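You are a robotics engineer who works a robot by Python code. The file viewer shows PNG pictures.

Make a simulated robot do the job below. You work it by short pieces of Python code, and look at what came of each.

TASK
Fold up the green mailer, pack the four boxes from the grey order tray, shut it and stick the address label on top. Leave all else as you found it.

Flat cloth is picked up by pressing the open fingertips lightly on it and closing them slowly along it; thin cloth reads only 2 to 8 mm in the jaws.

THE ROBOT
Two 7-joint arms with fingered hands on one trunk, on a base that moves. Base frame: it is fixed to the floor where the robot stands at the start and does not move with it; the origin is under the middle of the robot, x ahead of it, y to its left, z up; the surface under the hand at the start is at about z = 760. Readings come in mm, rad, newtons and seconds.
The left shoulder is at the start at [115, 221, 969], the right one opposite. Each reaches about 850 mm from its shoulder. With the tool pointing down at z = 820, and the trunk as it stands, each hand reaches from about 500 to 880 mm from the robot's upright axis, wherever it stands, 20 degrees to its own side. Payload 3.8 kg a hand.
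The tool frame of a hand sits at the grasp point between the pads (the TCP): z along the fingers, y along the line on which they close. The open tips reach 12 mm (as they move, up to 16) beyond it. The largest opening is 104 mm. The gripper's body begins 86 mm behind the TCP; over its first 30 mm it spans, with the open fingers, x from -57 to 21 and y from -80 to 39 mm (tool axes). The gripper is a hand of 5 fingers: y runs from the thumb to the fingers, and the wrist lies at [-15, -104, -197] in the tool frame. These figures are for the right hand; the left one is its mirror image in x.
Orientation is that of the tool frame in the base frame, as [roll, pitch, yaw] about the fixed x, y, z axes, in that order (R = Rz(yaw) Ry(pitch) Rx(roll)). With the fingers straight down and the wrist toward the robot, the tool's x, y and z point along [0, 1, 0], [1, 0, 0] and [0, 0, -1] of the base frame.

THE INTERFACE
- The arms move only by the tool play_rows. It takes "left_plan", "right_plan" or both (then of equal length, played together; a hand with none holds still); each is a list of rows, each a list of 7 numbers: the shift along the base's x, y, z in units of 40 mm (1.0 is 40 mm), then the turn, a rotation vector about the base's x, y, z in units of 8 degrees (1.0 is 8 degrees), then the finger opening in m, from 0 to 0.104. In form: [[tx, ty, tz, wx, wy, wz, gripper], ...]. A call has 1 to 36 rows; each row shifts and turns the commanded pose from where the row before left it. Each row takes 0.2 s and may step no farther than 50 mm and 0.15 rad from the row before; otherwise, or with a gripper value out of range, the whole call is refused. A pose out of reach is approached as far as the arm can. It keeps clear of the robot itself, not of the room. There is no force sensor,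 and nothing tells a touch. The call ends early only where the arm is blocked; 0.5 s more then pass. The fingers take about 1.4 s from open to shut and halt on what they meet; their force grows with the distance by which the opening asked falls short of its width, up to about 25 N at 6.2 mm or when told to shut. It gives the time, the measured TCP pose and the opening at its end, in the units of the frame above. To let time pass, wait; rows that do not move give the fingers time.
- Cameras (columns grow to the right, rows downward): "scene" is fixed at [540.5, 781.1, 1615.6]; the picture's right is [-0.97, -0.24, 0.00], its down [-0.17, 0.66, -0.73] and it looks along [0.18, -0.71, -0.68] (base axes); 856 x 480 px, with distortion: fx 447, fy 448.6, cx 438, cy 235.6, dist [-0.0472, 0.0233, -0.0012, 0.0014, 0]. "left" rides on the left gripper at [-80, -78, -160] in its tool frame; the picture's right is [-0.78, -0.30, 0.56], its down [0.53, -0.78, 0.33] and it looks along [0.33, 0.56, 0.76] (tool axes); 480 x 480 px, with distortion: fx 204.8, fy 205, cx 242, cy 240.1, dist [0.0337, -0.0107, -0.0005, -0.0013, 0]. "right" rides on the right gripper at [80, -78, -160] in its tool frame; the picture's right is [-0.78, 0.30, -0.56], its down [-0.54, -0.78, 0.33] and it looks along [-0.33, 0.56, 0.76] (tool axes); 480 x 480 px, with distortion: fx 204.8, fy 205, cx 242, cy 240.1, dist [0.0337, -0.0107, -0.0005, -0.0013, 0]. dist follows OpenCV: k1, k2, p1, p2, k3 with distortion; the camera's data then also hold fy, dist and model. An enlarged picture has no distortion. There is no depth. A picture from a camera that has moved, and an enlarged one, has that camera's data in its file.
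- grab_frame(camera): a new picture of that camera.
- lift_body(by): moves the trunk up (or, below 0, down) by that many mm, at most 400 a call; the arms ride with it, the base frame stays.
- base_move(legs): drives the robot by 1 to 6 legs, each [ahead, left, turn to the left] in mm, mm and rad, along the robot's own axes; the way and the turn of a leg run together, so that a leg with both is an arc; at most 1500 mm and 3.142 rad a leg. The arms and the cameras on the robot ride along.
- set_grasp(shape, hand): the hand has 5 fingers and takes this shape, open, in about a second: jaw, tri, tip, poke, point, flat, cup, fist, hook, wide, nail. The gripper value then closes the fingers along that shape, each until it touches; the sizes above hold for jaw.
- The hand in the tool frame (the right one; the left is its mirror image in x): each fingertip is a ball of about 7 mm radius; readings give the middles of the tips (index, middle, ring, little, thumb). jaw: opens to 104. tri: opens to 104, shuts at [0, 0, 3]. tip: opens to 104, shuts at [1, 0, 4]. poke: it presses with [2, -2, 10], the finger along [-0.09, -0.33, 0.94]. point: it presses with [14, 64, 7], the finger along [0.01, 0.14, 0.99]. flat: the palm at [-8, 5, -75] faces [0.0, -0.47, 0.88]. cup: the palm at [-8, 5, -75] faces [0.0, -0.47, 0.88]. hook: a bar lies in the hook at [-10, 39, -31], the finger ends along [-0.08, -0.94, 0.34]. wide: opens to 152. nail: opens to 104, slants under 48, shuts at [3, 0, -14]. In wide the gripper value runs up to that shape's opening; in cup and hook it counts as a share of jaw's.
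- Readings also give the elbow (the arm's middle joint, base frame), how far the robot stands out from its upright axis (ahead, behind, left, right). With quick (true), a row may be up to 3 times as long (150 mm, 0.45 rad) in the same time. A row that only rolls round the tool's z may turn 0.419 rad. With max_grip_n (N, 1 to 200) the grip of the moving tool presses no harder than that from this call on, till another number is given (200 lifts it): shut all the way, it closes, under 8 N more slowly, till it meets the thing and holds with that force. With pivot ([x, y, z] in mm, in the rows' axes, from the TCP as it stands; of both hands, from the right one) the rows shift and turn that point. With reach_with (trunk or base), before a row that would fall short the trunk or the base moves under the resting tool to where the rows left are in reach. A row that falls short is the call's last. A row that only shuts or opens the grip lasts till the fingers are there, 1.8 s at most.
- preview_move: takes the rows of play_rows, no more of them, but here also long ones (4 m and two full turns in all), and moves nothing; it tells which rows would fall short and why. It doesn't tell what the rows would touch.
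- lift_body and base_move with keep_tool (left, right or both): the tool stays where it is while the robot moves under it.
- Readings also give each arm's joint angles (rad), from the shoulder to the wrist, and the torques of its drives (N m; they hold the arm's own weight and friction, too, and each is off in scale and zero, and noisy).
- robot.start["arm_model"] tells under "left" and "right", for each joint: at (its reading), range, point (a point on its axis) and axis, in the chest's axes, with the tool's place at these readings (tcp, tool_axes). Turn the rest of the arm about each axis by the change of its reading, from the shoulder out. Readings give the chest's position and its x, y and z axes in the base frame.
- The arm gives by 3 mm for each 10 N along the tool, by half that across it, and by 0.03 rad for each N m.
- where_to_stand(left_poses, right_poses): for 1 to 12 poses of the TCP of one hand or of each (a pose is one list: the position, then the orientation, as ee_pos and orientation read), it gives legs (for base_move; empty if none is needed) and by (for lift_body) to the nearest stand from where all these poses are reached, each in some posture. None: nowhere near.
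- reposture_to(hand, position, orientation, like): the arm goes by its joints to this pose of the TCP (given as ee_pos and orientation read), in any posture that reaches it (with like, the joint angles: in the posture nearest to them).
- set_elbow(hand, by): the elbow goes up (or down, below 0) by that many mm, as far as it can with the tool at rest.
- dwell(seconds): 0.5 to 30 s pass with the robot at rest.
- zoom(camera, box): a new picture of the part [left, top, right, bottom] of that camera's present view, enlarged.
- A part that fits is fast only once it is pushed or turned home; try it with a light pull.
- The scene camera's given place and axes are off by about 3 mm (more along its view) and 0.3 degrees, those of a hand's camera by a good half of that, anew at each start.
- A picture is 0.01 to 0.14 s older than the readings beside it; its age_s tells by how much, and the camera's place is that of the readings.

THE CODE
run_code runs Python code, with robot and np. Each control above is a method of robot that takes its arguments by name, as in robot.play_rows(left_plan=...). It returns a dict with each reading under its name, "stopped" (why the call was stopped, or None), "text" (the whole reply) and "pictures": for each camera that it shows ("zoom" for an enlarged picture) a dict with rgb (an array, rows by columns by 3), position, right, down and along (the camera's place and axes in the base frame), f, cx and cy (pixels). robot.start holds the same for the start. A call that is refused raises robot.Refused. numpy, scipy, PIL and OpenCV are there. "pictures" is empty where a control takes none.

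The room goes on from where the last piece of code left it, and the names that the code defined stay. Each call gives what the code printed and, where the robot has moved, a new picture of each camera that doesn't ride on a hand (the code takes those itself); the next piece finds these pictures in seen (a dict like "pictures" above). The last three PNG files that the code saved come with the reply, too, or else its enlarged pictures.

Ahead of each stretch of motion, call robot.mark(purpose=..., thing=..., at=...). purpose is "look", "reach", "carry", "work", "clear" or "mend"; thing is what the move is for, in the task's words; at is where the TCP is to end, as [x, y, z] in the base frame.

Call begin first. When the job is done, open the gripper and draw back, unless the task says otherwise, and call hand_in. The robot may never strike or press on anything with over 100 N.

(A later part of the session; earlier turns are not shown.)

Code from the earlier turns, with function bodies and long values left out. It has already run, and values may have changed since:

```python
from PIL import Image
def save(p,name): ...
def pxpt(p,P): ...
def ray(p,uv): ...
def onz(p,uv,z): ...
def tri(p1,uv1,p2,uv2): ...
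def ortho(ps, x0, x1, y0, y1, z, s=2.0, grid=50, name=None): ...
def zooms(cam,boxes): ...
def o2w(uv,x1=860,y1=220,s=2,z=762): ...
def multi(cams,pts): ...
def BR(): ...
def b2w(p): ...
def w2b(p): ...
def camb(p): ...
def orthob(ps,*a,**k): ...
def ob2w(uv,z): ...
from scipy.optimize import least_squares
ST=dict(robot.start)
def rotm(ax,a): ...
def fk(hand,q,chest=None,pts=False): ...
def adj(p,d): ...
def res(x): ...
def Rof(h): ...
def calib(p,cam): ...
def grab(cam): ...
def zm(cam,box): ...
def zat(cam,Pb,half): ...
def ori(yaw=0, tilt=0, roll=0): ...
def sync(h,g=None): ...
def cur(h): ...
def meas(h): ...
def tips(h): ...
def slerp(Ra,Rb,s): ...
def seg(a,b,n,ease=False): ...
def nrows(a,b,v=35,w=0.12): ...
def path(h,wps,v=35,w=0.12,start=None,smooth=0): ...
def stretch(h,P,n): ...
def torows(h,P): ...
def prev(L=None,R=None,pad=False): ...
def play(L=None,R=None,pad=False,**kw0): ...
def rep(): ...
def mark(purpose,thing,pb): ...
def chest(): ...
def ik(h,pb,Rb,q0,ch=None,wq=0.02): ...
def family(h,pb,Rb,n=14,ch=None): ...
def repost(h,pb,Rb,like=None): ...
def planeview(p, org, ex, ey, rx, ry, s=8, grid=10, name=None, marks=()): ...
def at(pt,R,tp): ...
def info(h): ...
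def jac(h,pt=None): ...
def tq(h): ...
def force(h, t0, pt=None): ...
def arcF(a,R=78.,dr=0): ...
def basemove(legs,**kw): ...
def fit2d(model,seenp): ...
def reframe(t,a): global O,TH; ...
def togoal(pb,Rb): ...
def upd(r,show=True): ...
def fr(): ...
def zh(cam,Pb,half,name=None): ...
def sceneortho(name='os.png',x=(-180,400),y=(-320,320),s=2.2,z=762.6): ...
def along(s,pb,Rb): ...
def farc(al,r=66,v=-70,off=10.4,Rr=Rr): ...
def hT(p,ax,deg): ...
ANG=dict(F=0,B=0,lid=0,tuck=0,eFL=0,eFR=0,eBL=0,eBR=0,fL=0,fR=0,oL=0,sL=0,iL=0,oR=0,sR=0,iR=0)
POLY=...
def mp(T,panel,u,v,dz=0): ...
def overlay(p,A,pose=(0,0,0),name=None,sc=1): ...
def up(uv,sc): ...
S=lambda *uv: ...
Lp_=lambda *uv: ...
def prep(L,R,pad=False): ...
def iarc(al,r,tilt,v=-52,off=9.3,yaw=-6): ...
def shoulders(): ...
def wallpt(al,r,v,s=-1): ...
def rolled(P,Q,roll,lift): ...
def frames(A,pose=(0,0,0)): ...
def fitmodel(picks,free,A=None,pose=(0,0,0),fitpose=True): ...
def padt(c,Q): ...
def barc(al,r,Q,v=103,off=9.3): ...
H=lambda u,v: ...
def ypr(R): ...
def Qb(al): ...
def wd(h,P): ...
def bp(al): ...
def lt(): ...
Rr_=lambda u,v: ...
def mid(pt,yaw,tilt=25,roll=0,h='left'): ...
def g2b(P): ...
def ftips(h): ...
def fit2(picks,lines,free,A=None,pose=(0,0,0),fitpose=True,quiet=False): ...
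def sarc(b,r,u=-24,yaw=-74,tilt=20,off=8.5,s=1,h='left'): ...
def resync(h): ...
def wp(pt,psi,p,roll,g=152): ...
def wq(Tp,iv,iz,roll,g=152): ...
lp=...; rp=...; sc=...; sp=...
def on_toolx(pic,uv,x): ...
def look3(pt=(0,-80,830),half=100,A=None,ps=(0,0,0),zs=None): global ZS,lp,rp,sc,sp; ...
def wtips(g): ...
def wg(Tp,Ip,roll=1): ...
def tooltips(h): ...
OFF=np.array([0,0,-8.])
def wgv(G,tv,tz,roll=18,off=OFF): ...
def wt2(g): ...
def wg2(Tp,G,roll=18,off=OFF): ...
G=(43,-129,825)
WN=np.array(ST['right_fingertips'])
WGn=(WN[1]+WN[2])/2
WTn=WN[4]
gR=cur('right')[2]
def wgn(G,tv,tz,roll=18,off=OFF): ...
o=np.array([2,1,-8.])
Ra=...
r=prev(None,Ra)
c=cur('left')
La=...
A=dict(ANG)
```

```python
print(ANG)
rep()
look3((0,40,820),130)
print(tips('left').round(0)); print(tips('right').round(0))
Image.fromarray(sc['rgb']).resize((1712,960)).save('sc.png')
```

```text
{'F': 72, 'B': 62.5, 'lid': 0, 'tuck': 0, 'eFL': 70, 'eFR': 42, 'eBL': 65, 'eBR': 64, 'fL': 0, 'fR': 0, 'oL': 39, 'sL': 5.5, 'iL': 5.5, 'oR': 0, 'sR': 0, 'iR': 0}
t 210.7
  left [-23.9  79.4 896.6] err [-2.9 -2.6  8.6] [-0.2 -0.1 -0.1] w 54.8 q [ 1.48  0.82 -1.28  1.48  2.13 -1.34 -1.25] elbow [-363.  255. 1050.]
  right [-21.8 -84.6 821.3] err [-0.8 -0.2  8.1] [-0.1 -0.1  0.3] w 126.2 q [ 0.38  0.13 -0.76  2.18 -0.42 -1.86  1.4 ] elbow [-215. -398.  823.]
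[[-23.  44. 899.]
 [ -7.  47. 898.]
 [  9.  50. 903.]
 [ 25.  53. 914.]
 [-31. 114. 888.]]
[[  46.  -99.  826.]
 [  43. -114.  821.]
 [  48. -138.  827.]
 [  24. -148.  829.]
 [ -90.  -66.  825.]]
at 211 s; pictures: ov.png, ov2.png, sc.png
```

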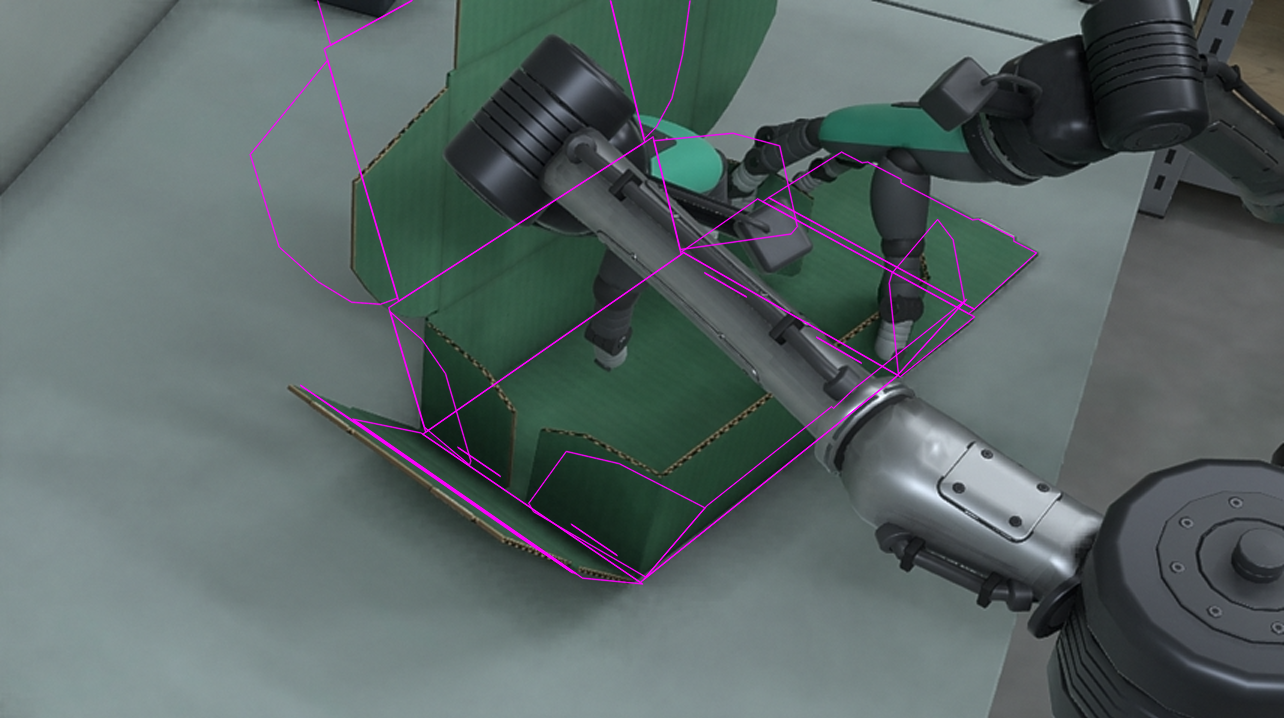

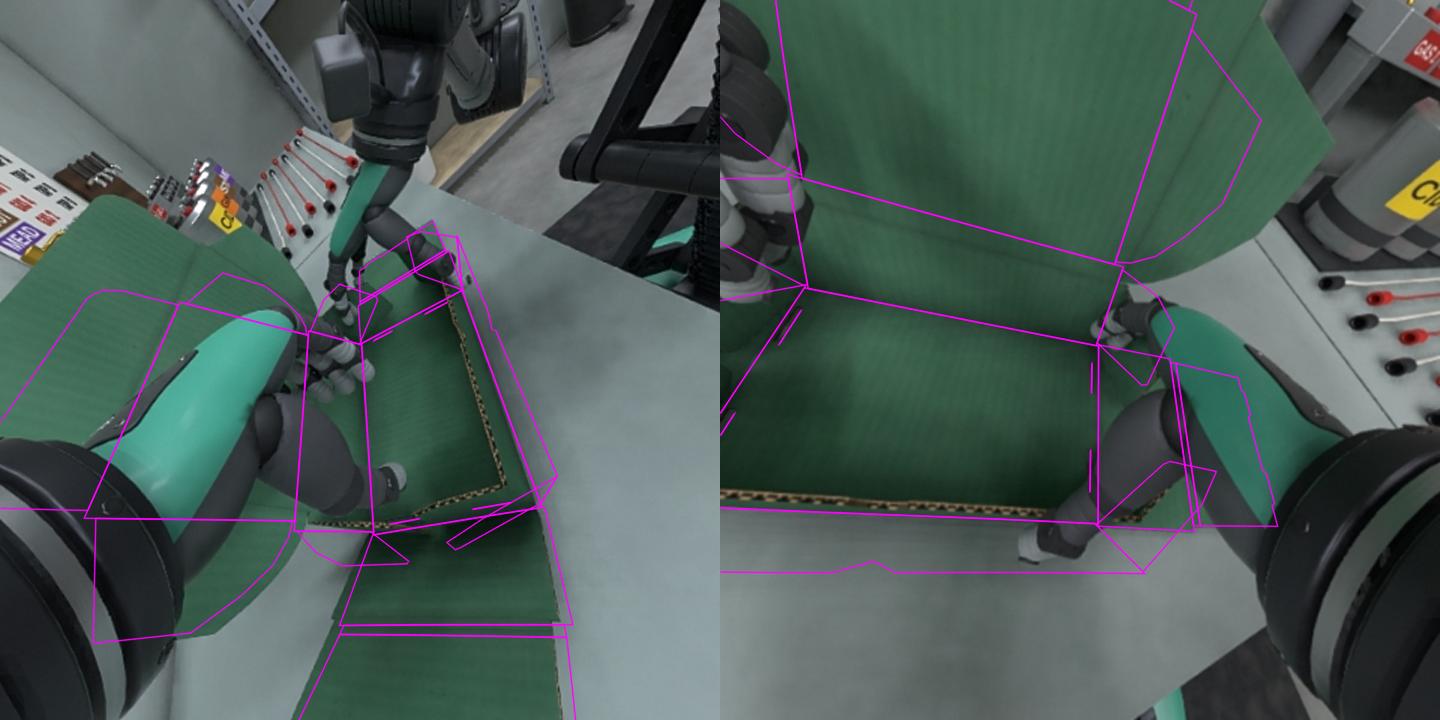

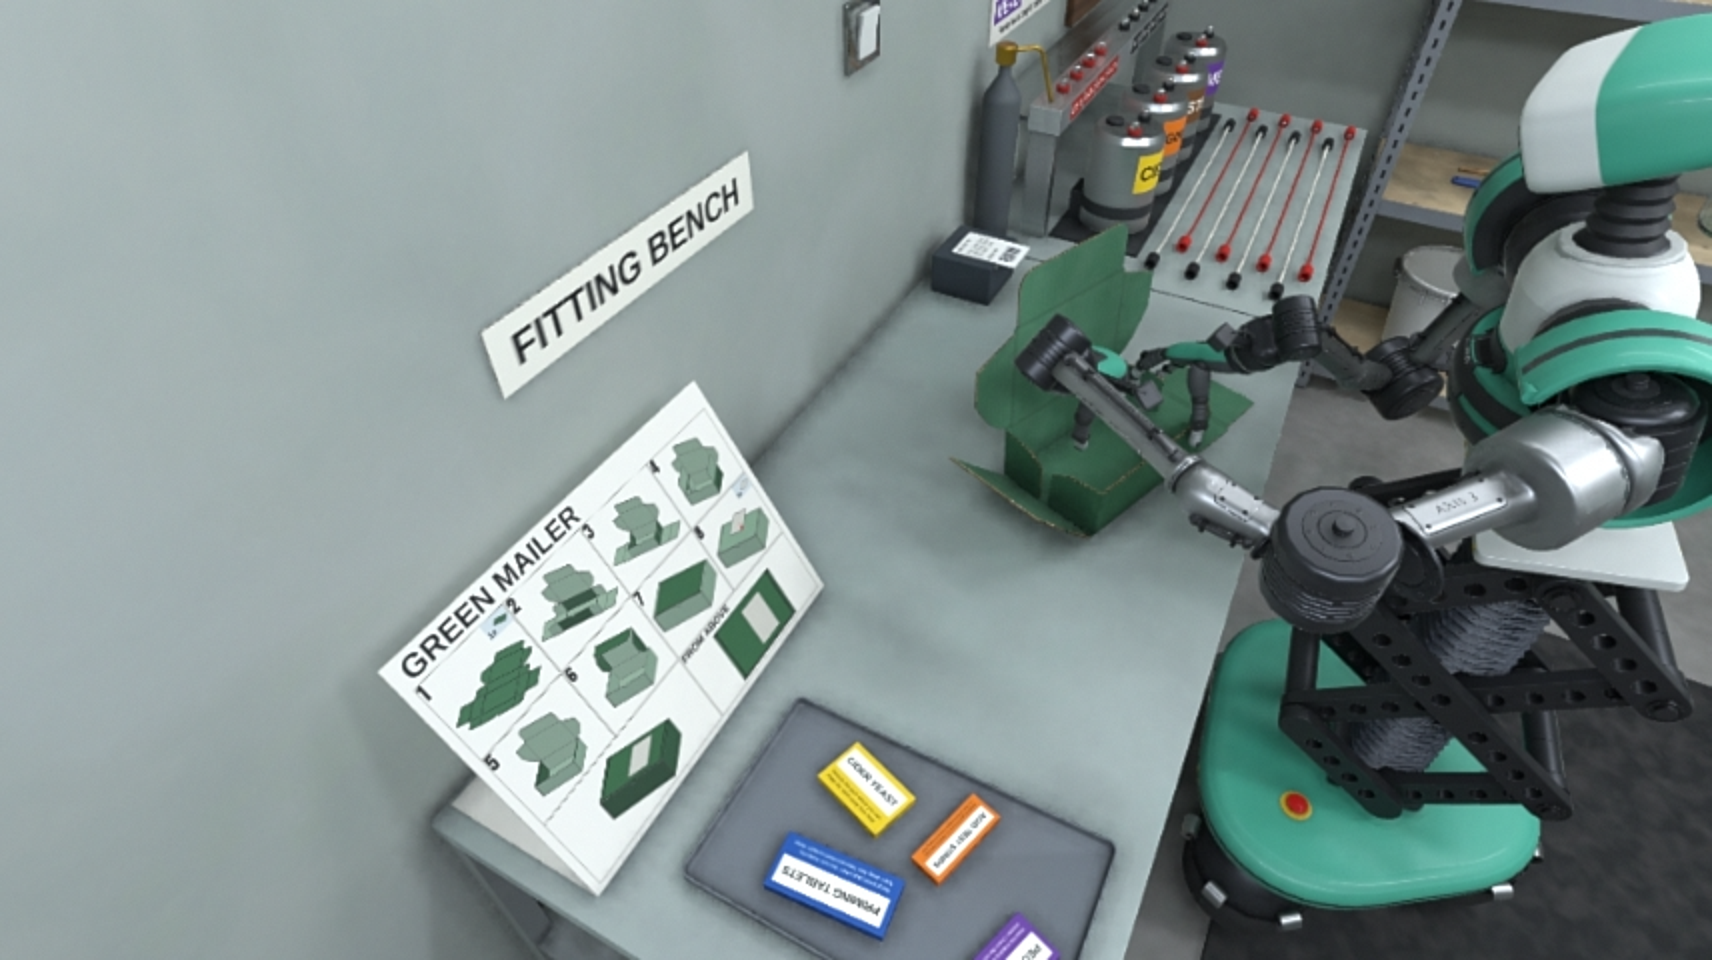

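```python
ANG.update(F=90.5,B=87,eFL=85,eBL=85,oL=38,eBR=64,eFR=42)
Image.fromarray(overlay(sp,ANG,(0,0,0),sc=1.5)).save('ov.png'); Image.fromarray(np.hstack([overlay(lp,ANG,(0,0,0),sc=1.5),overlay(rp,ANG,(0,0,0),sc=1.5)])).save('ov2.png')
z=zh('scene',(0,140,810),70); Image.fromarray(overlay(z,ANG,(0,0,0),sc=1.5)).save('z1.png')
print(POLY)
resync('left')
print(cur('left'))
```

```text
{'floor': [(-76.5, -120.5), (-76.5, 120.5), (76.5, 120.5), (76.5, -120.5)], 'F': [(-76.5, -118), (-76.5, 118), (-154.5, 118), (-154.5, 10.5), (-144, 0), (-154.5, -10.5), (-154.5, -118)], 'B': [(76.5, -118), (76.5, 118), (155, 118), (155, -118)], 'lid': [(155, -110), (155, 110), (304, 110), (304, -110)], 'tuck': [(304, -105), (304, 105), (356, 105), (370, 99), (376.5, 85), (376.5, -85), (370, -99), (356, -105)], 'eBL': [(79.8, 118), (79.8, 185.5), (84, 190), (136.5, 190), (149, 165), (152.5, 118)], 'eFL': [(-79.8, 118), (-79.8, 185.5), (-84, 190), (-136.5, 190), (-149, 165), (-152.5, 118)], 'fL': [(157, 110), (159.5, 123), (170, 142), (191, 160), (220, 178), (273, 178), (297.5, 110)], 'oL': [(-78, 120.5), (-78, 199.4), (78, 199.4), (78, 120.5)], 'sL': [(-74, 199.4), (-74, 205.6), (74, 205.6), (74, 199.4)], 'iL': [(-74, 205.6), (-70.7, 281.3), (-55, 281.3), (-53, 284.6), (-28, 284.6), (-26, 281.3), (26, 281.3), (28, 284.6), (53, 284.6), (55, 281.3), (70.7, 281.3), (74, 205.6)], 'eBR': [(79.8, -118), (79.8, -185.5), (84, -190), (136.5, -190), (149, -165), (152.5, -118)], 'eFR': [(-79.8, -118), (-79.8, -185.5), (-84, -190), (-136.5, -190), (-149, -165), (-152.5, -118)], 'fR': [(157, -110), (159.5, -123), (170, -142), (191, -160), (220, -178), (273, -178), (297.5, -110)], 'oR': [(-78, -120.5), (-78, -199.4), (78, -199.4), (78, -120.5)], 'sR': [(-74, -199.4), (-74, -205.6), (74, -205.6), (74,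 -199.4)], 'iR': [(-74, -205.6), (-70.7, -281.3), (-55, -281.3), (-53, -284.6), (-28, -284.6), (-26, -281.3), (26, -281.3), (28, -284.6), (53, -284.6), (55, -281.3), (70.7, -281.3), (74, -205.6)]}
resync left [ 0.5 -0.1 -0.5]
(array([-20.56591493,  81.85498325, 887.50466359]), array([[ 9.81627183e-01,  1.88459820e-01,  2.98491031e-02],
       [ 1.90808995e-01, -9.69541724e-01, -1.53560323e-01],
       [-3.63600489e-18,  1.56434465e-01, -9.87688341e-01]]), 56.0)
at 211 s; pictures: scene, ov.png, ov2.png, z1.png
```

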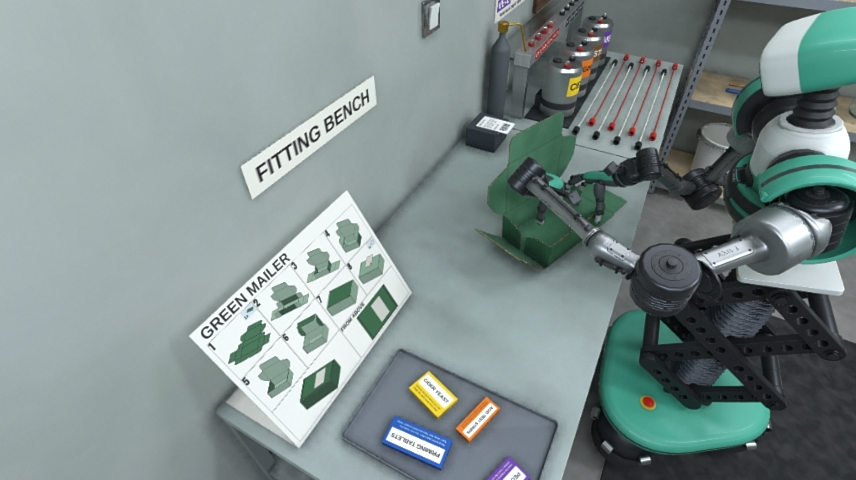

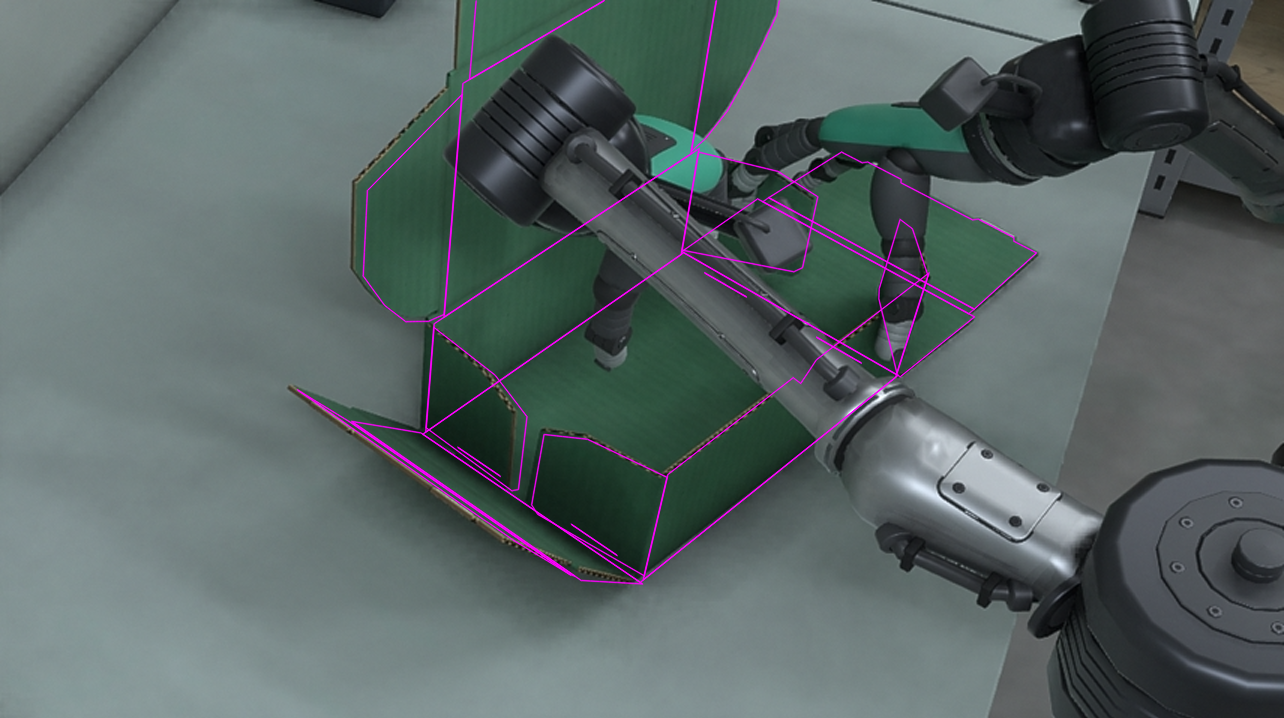

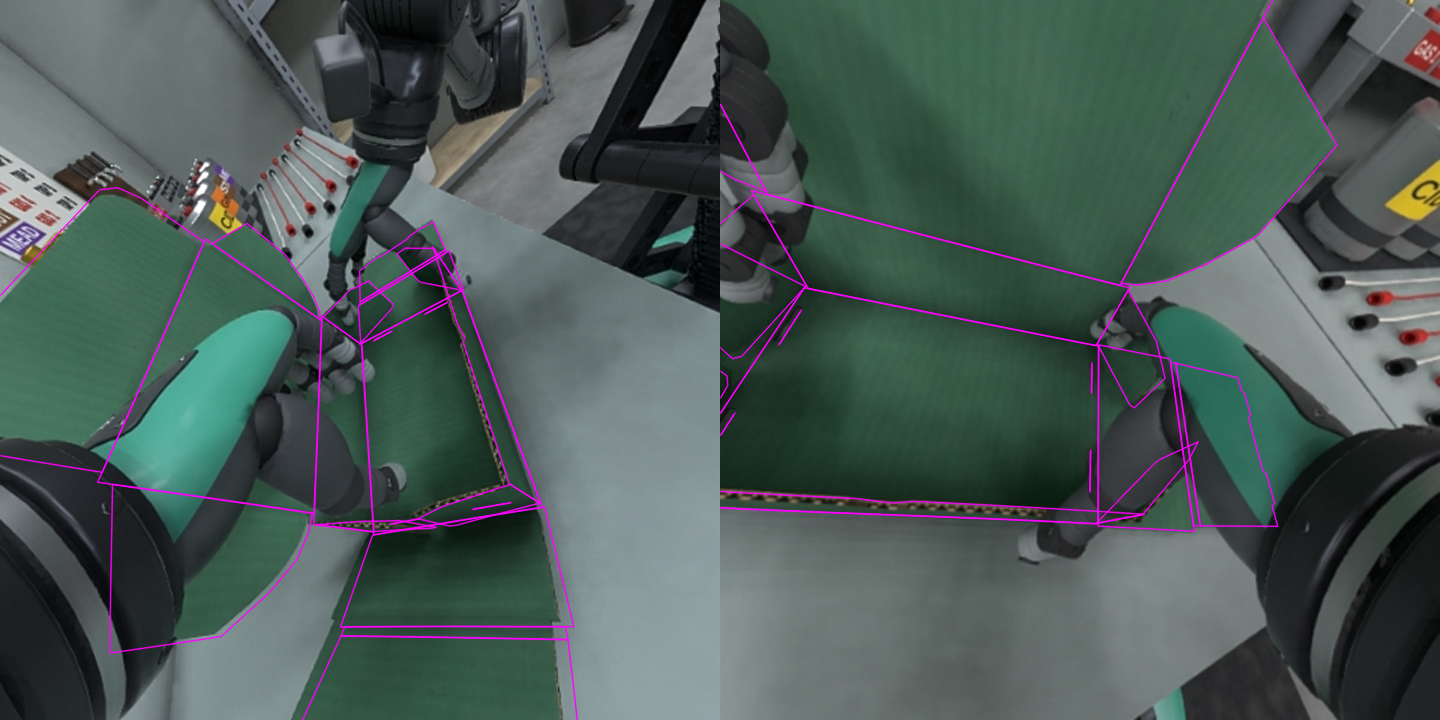

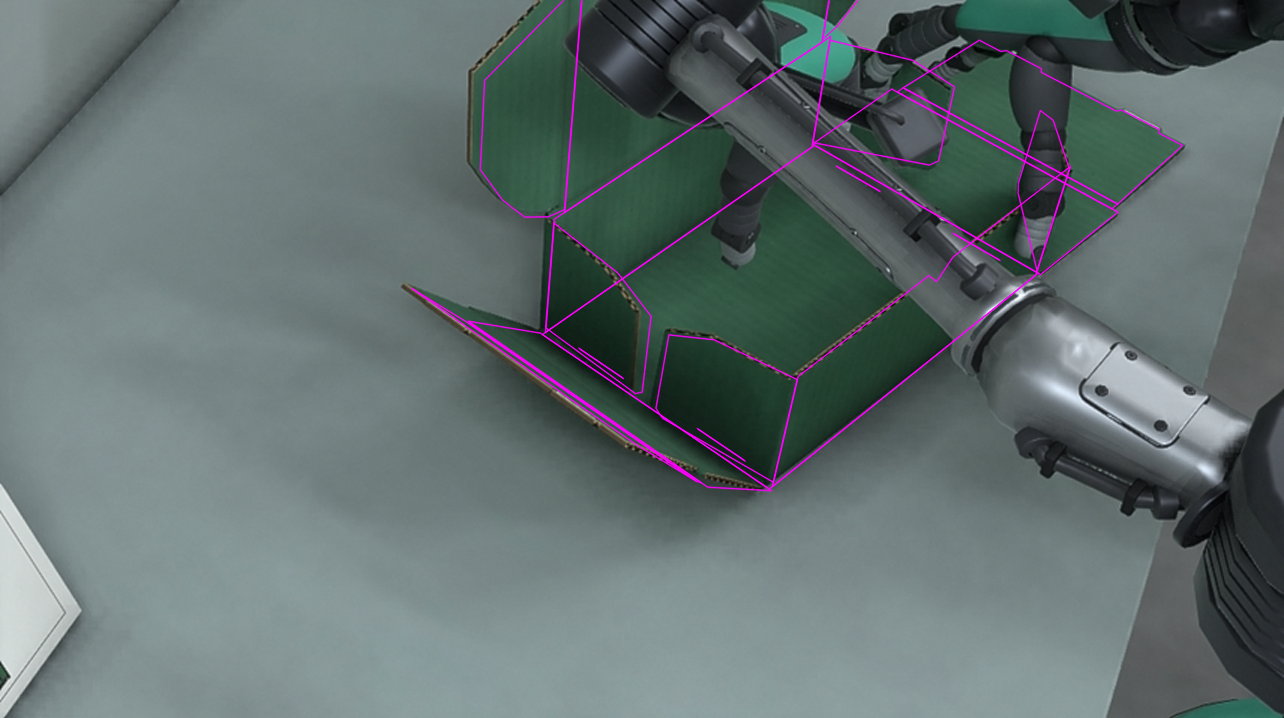

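```python
sync('left',0.056)
TT=tooltips('left'); print(TT.round(1))
IDX=np.array([-6,35,3.5])
def idx(pt,yaw,tilt,g=56,h='left',roll=0):
    Q=ori(yaw,tilt,roll); tp=np.array([-6 if h=='left' else 6,g/2+7,3.5]); return (at(pt,Q,tp),Q,g)
def rollpt(ph,L,off=8.2,beta=90):
    a=np.radians(ph); c2=np.array([120.5-6.2*np.sin(a/2),840.5+6.2*np.cos(a/2)])
    return c2+L*np.array([-np.sin(a),np.cos(a)])+off*np.array([np.cos(a),np.sin(a)])
W1=[((-30,150,912),ori(-70,20),56,40),((-42,255,915),ori(-52,42),56,40),((-45,283,875),ori(-45,52),56,30),idx((-30,252,850),-45,55)+(25,)]
W2=[idx((-27,225,850),-48,55)+(18,),idx((-22,180,870),-58,55)+(18,),idx((-20,150,885),-68,53)+(16,),idx((-18,124,891),-76,50)+(14,)]
PA=path('left',W1,smooth=1); PB=path('left',W2,start=PA[-1],smooth=1)
print(len(PA),len(PB))
for P in PA+PB: print(P[0].round(0),wd('left',P)[0])
r=prev(PA+PB)
```

```text
[[ -2.8  32.   12.9]
 [ 14.3  31.5  12.8]
 [ 30.8  33.    8.1]
 [ 46.6  33.9  -4. ]
 [  3.7 -39.5  11.4]]
13 10
[-26. 103. 902.] 511.0
[-28. 126. 907.] 517.0
[-30. 149. 911.] 522.0
[-32. 171. 913.] 527.0
[-35. 192. 913.] 532.0
[-37. 213. 914.] 538.0
[-40. 234. 914.] 545.0
[-42. 253. 910.] 552.0
[-44. 269. 895.] 560.0
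[-44. 279. 876.] 569.0
[-44. 279. 858.] 575.0
[-43. 276. 841.] 581.0
[-42. 272. 823.] 588.0
[-40. 259. 823.] 584.0
[-38. 246. 825.] 582.0
[-35. 232. 830.] 581.0
[-32. 217. 837.] 581.0
[-29. 204. 843.] 582.0
[-27. 193. 849.] 585.0
[-25. 184. 854.] 588.0
[-23. 174. 859.] 591.0
[-21. 162. 863.] 594.0
[-18. 150. 866.] 598.0
preview 23 rows: every row is in reach
left fingertips at the last pose, as now bent (base frame): [[520.0, -72.0, 882.0], [536.0, -77.0, 882.0], [551.0, -80.0, 885.0], [569.0, -78.0, 894.0], [541.0, -30.0, 828.0]]
at 211 s; pictures: scene
```

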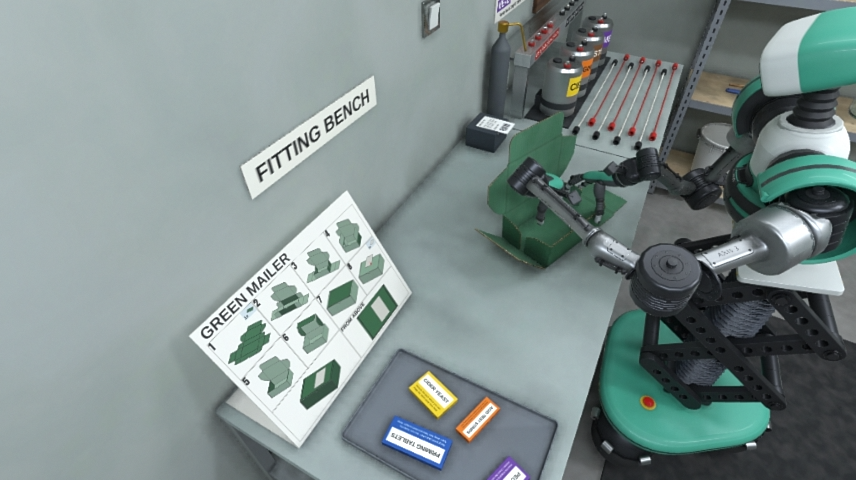

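```python
mark('reach','green mailer: left side wall',PA[-1][0])
r=play(PA)
print(tips('left').round(0)); print(tips('right').round(0))
print((ftips('left')-tips('left')).mean(0).round(1))
look3((0,140,820),130)
```

```text
t 214.1
  left [-39.3 276.2 823.2] err [ 2.7  3.7 -0.1] [ 0.1  0.  -0.1] w 54.8 q [ 0.83  0.74 -0.48  0.75  2.52 -1.5  -1.82] elbow [-411.  223.  937.]
  right [-21.3 -84.7 821. ] err [-0.3 -0.3  7.8] [-0.  -0.1  0.2] w 126.4 q [ 0.39  0.14 -0.77  2.18 -0.41 -1.87  1.41] elbow [-211. -399.  819.]
[[-27. 255. 850.]
 [-15. 267. 849.]
 [ -6. 281. 853.]
 [ -1. 298. 861.]
 [-53. 289. 792.]]
[[  46.  -99.  826.]
 [  42. -114.  821.]
 [  49. -138.  827.]
 [  25. -148.  829.]
 [ -89.  -66.  826.]]
[ 0.6 -1.1 -8.8]
at 214 s; pictures: scene, ov.png, ov2.png
```

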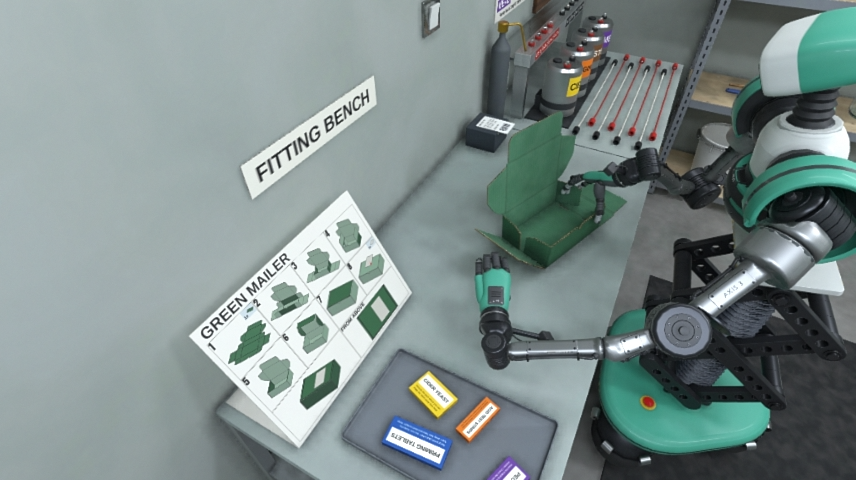

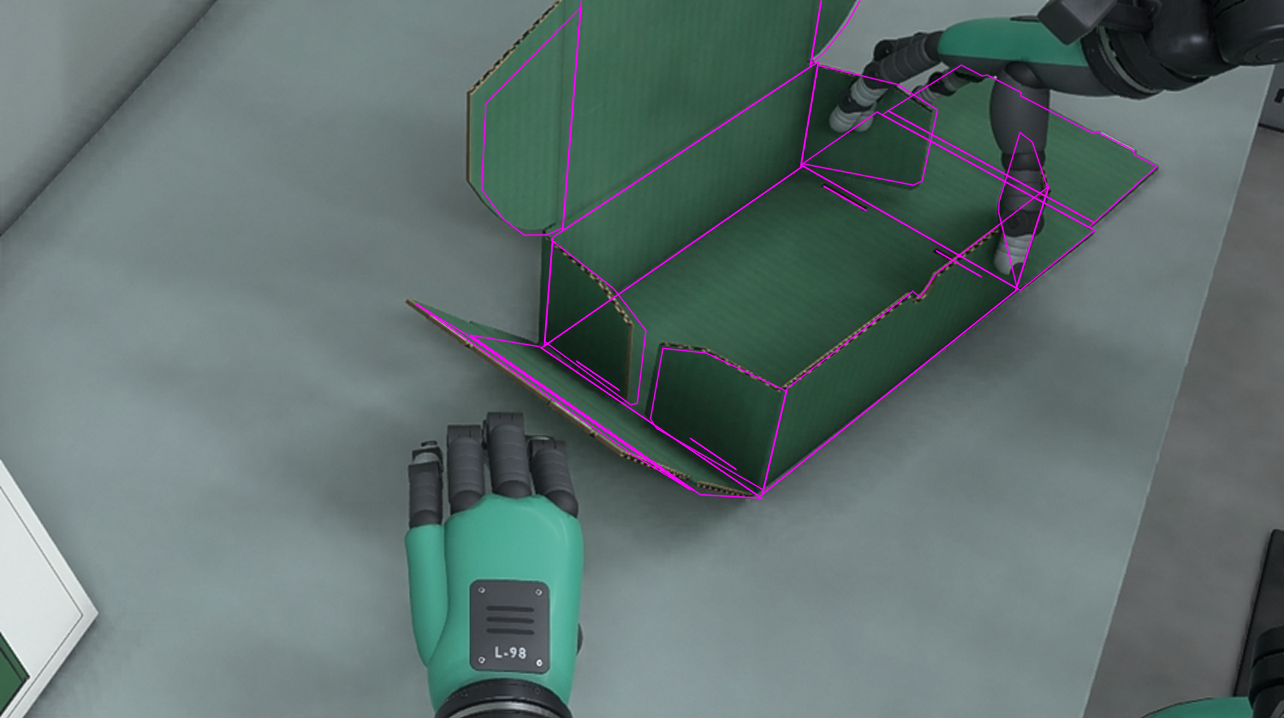

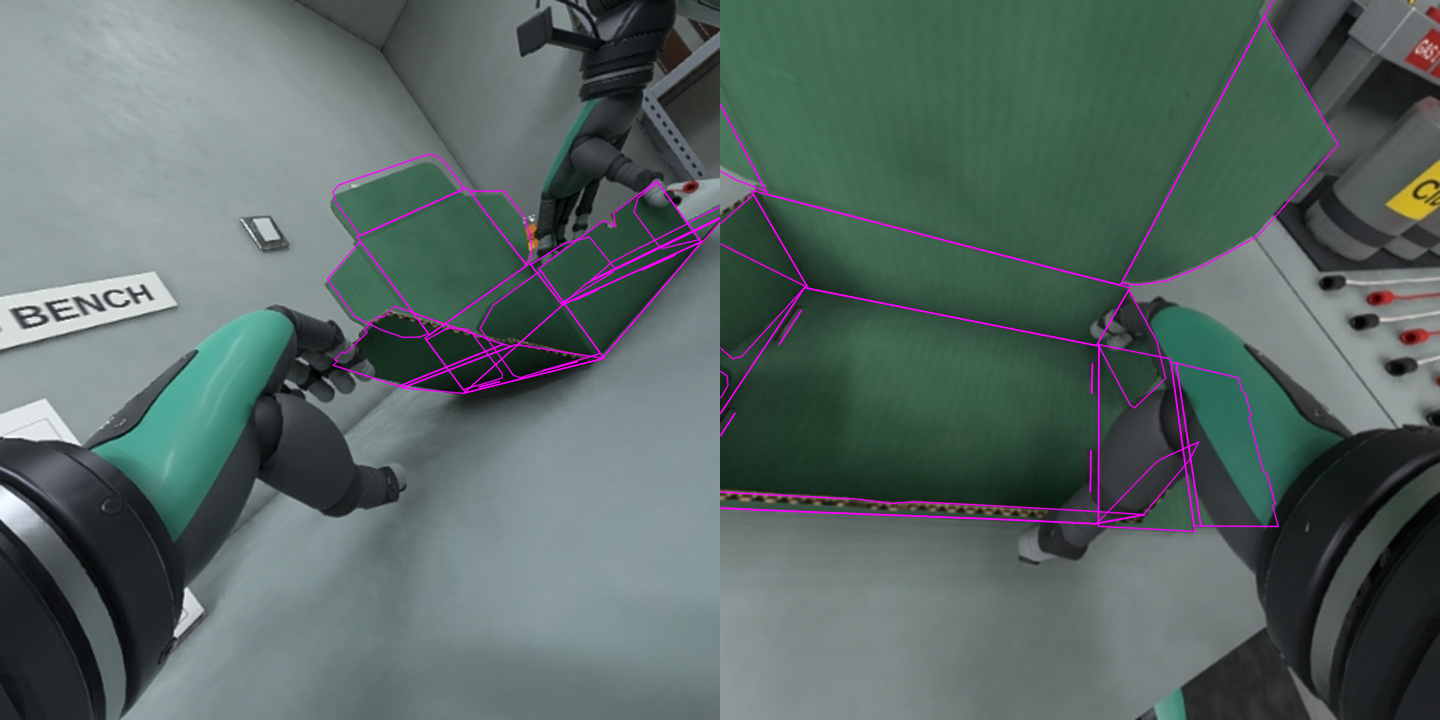

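```python
sync('left',0.056)
PB=path('left',W2,smooth=1)
mark('work','green mailer: left side wall',PB[-1][0])
r=play(PB)
print(tips('left').round(0)); print(tips('right').round(0))
A=dict(ANG,oL=90)
look3((0,100,830),110,A=A,zs=[('right',(0,118,830),60)])
```

```text
t 216.7
  left [-17.1 149.5 867.1] err [ 1.2 -0.3  0.7] [0.2 0.3 0. ] w 55.3 q [ 1.08  0.55 -0.65  0.77  2.32 -1.77 -1.68] elbow [-341.  201.  956.]
  right [-21.2 -84.8 821. ] err [-0.2 -0.4  7.8] [-0.  -0.1  0.2] w 126.8 q [ 0.39  0.14 -0.77  2.18 -0.41 -1.87  1.41] elbow [-211. -399.  819.]
[[-17. 123. 892.]
 [ -1. 127. 891.]
 [ 15. 134. 895.]
 [ 28. 145. 903.]
 [-23. 170. 838.]]
[[  46.  -99.  826.]
 [  43. -115.  821.]
 [  49. -138.  827.]
 [  25. -148.  829.]
 [ -91.  -66.  826.]]
at 217 s; pictures: scene, ov.png, ov2.png, z1.png
```

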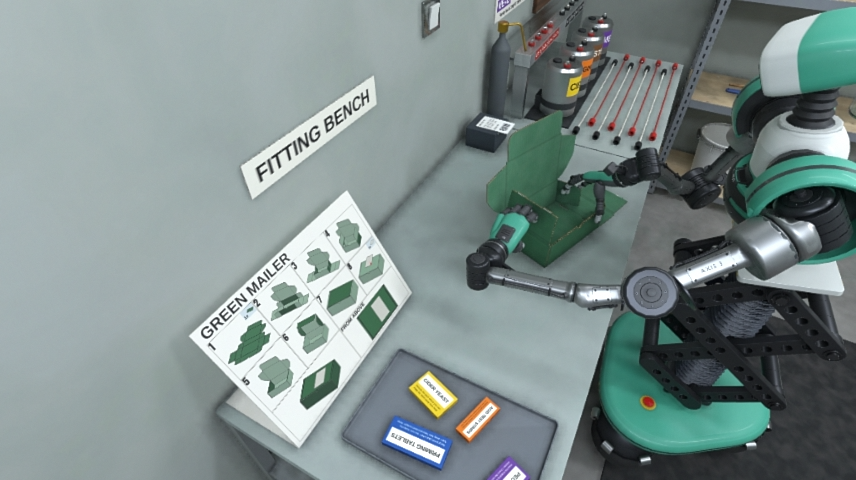

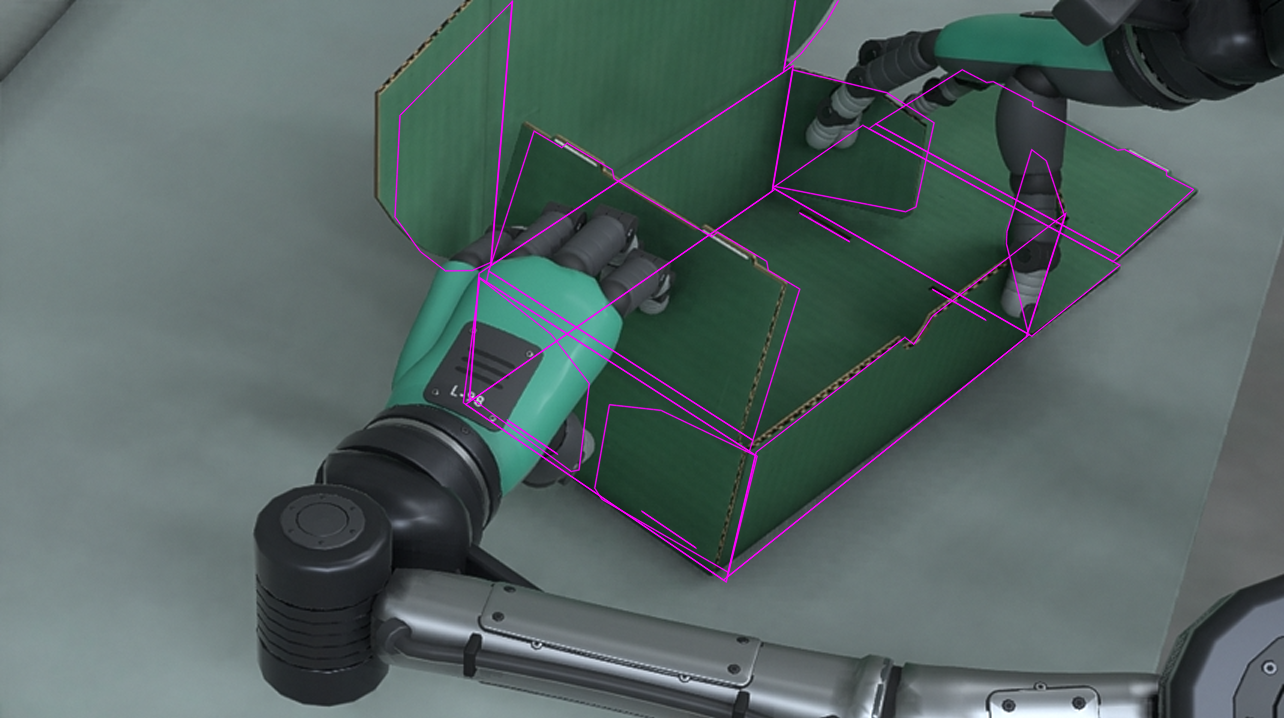

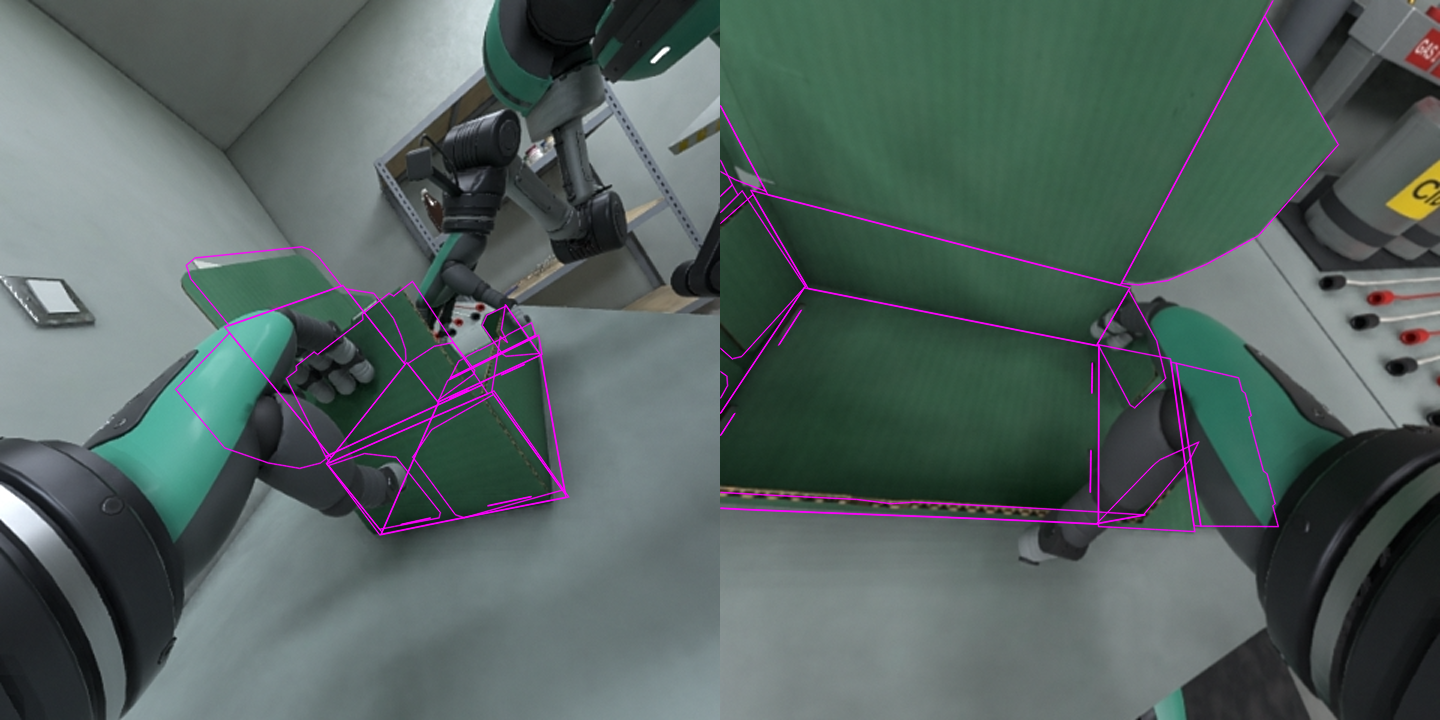

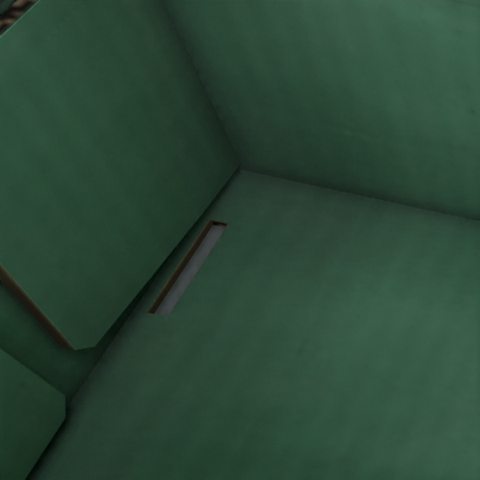

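```python
picks=[(sp,S(786,283),'iL',-70.7,281.3),(sp,S(527,124),'iL',70.7,281.3),(sp,S(716,570),'oL',-78,120.5),(sp,S(750,447),'F',-154.5,118),(sp,S(913,345),'F',-144,0),(sp,S(1196,194),'iR',-70.7,-281.3),
 (sp,S(378,92),'fL',273,178),(sp,S(378,195),'fL',220,178),(lp,S(405,285),'iL',-70.7,281.3),(lp,S(552,497),'oL',-78,120.5),(rp,Rr_(1337,145),'fR',273,-178),(rp,Rr_(1255,237),'fR',220,-178)]
A2,ps=fit2(picks,[],['F','B','oL','iL'],A=dict(ANG,oL=90))
Image.fromarray(overlay(sp,A2,ps,sc=1.5)).save('ov.png'); Image.fromarray(np.hstack([overlay(lp,A2,ps,sc=1.5),overlay(rp,A2,ps,sc=1.5)])).save('ov2.png')
print([ (j['range']) for j in robot.start['arm_model']['left']['joints']] if 'joints' in robot.start['arm_model']['left'] else robot.start['arm_model']['left'])
```

```text
pose [ 3.7 -2.4 -1.5] {'F': 87.7, 'B': 84.6, 'oL': 88.0, 'iL': 9.0} res [0.4 1.  1.5 0.5 0.8 2.  0.7 0.8 1.7 2.1 1.5 4. ] []
{'at': [2.30349, 0.12374, -1.04737, 1.64131, 1.25734, -2.04308, 1.37253], 'range': [[-1.15192, 2.96706], [-0.40143, 2.56563], [-2.56563, 2.56563], [0.03491, 2.51327], [-2.86234, 2.86234], [-2.00713, 2.00713], [-3.00197, 3.00197]], 'point': [[30.2, 175.7, -12.8], [30.8, 244.7, -14.4], [94.7, 256.2, 44.4], [235.8, 258.1, 195.3], [223.2, 170.6, 259.1], [151.8, -19.9, 350.6], [199.8, -21.4, 323.8]], 'axis': [[-0.0094, -0.9997, 0.0227], [-0.6794, 0.023, 0.7334], [-0.7292, -0.1318, -0.6715], [0.6291, -0.5152, -0.5821], [0.3199, 0.8541, -0.4102], [-0.48, -0.2272, -0.8473], [-0.873, 0.0281, 0.487]], 'slides': [False, False, False, False, False, False, False], 'tcp': [326.9, -42.2, 213.1], 'tool_axes': [[0.0095, 0.9991, -0.0407], [0.9148, 0.0077, 0.4037], [0.4037, -0.0411, -0.914]]}
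at 217 s; pictures: ov.png, ov2.png
```

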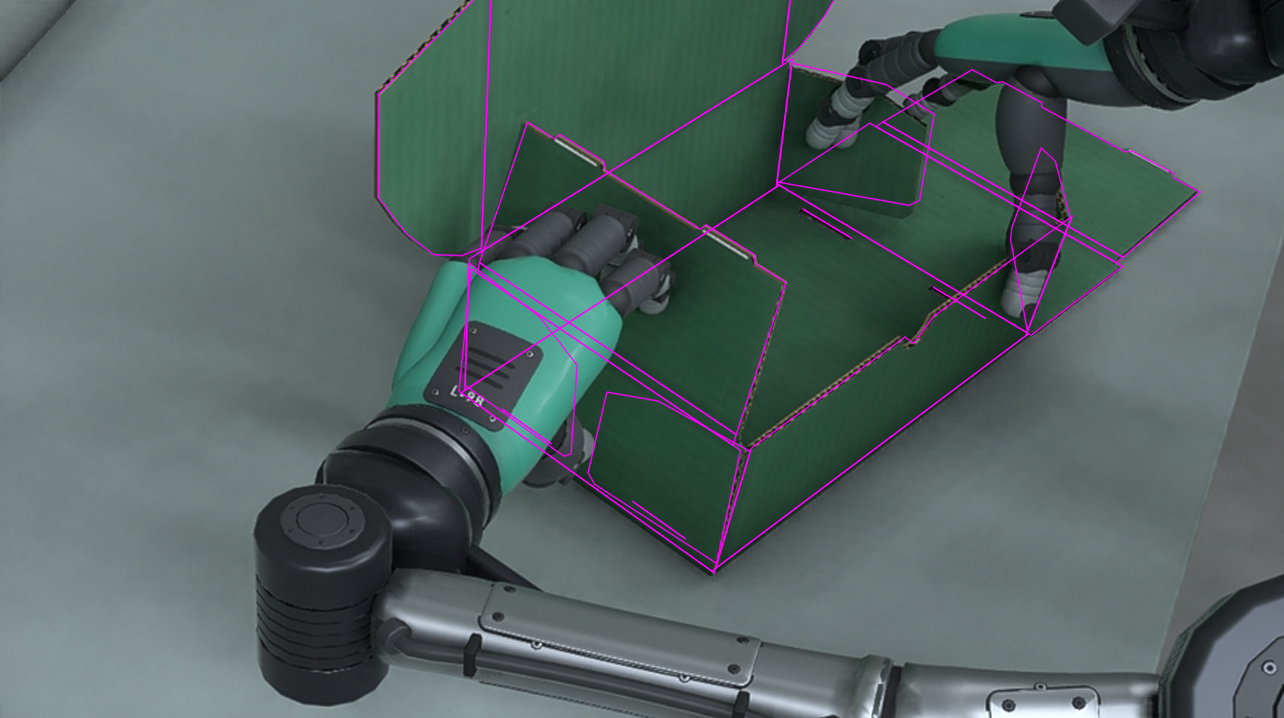

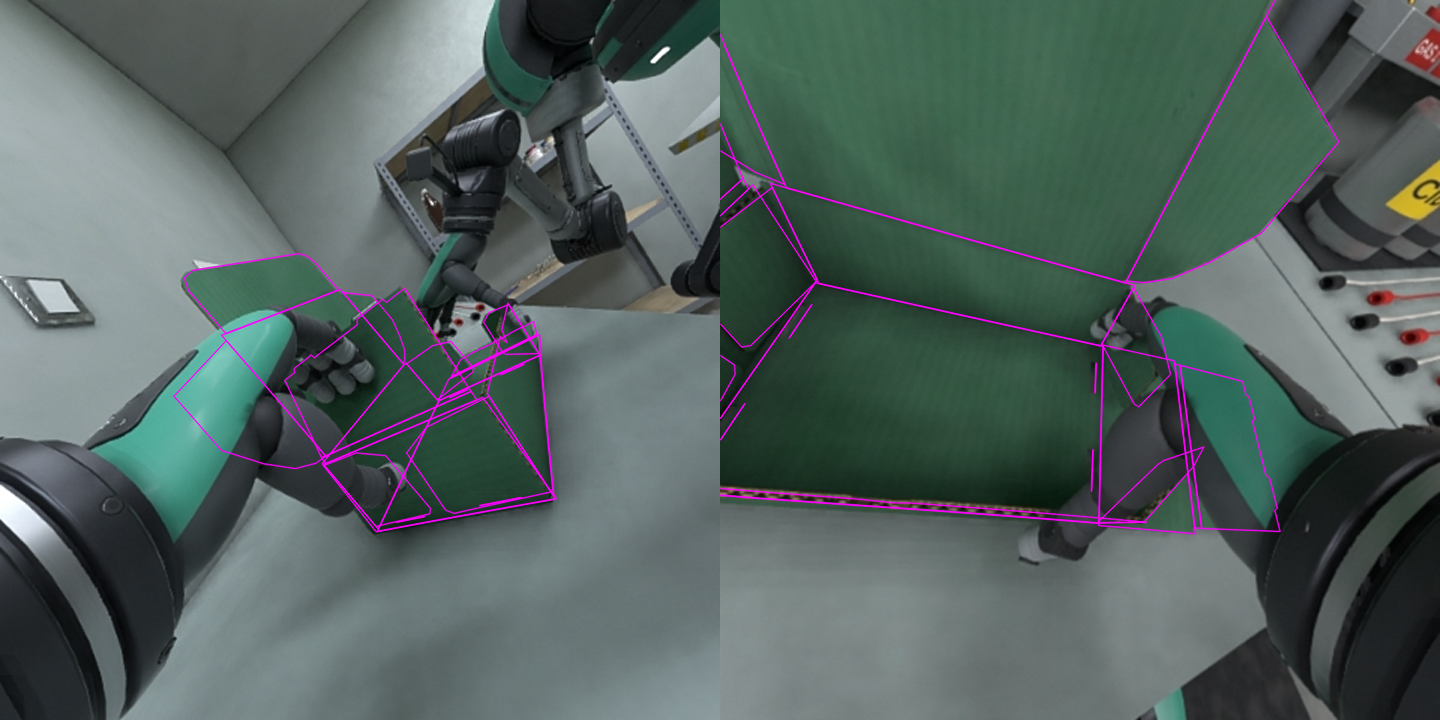

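```python
reframe((3,-1.5),np.radians(-1.4)); ANG.update(F=88.5,B=85,oL=89,eFL=90,eBL=90)
sync('left',0.056)
W=[]
for ph,yaw,tilt in [(30,-80,48),(45,-83,45),(60,-85,42),(75,-87,37),(90,-88,32),(97,-88,28)]:
    v,z=rollpt(ph,45); W.append(idx((-19,v,z),yaw,tilt)+(9,))
    P=W[-1]; print(ph,(v.round(1),z.round(1)),'thumb',(P[0]+P[1]@[0,-35,2]).round(1),wd('left',P)[0])
PC=path('left',W); print(len(PC))
r=prev(PC)
if 'fall short' not in r['text']:
    mark('work','green mailer: left inner wall',PC[-1][0]); r=play(PC)
    print(tips('left').round(0)); print(tips('right').round(0))
    look3((0,80,830),110,A=dict(ANG,sL=48,iL=48),zs=[('right',(0,100,830),70)])
```

```text
frame [ 464.5 -188.3    0. ] -34.7 edge [array([-174., -139.,  760.]), array([-284.,  140.,  760.])]
30 (np.float64(103.5), np.float64(889.6)) thumb [-21.4 151.8 838.5] 605.0
45 (np.float64(92.1), np.float64(883.8)) thumb [-19.2 143.  835.4] 606.0
60 (np.float64(82.5), np.float64(875.5)) thumb [-17.6 135.9 829.7] 605.0
75 (np.float64(75.4), np.float64(865.0)) thumb [-16.  132.4 824.1] 602.0
90 (np.float64(71.1), np.float64(853.1)) thumb [-15.1 131.4 817.3] 597.0
97 (np.float64(70.2), np.float64(847.3)) thumb [-15.2 132.9 815.7] 591.0
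12
preview 12 rows: every row is in reach
left fingertips at the last pose, as now bent (base frame): [[487.0, -120.0, 837.0], [502.0, -129.0, 837.0], [516.0, -137.0, 841.0], [532.0, -142.0, 853.0], [527.0, -70.0, 805.0]]
t 219.5
  left [-14.3 101.1 834.3] err [-0.2 -1.8  0.4] [-0.3 -0.5 -0.2] w 55.3 q [ 1.17  0.49 -0.82  0.9   2.03 -1.75 -1.68] elbow [-319.  188.  971.]
  right [-23.9 -85.1 820.7] err [-1.9 -1.7  7.5] [-0.4 -0.1  0.3] w 129.6 q [ 0.4   0.14 -0.77  2.18 -0.41 -1.87  1.41] elbow [-204. -403.  819.]
[[-20.  69. 847.]
 [ -3.  68. 848.]
 [ 14.  71. 853.]
 [ 29.  75. 863.]
 [-15. 132. 815.]]
[[  46. -100.  828.]
 [  42. -113.  821.]
 [  39. -133.  818.]
 [  29. -151.  834.]
 [ -93.  -68.  825.]]
at 219 s; pictures: scene, ov.png, ov2.png, z1.png
```

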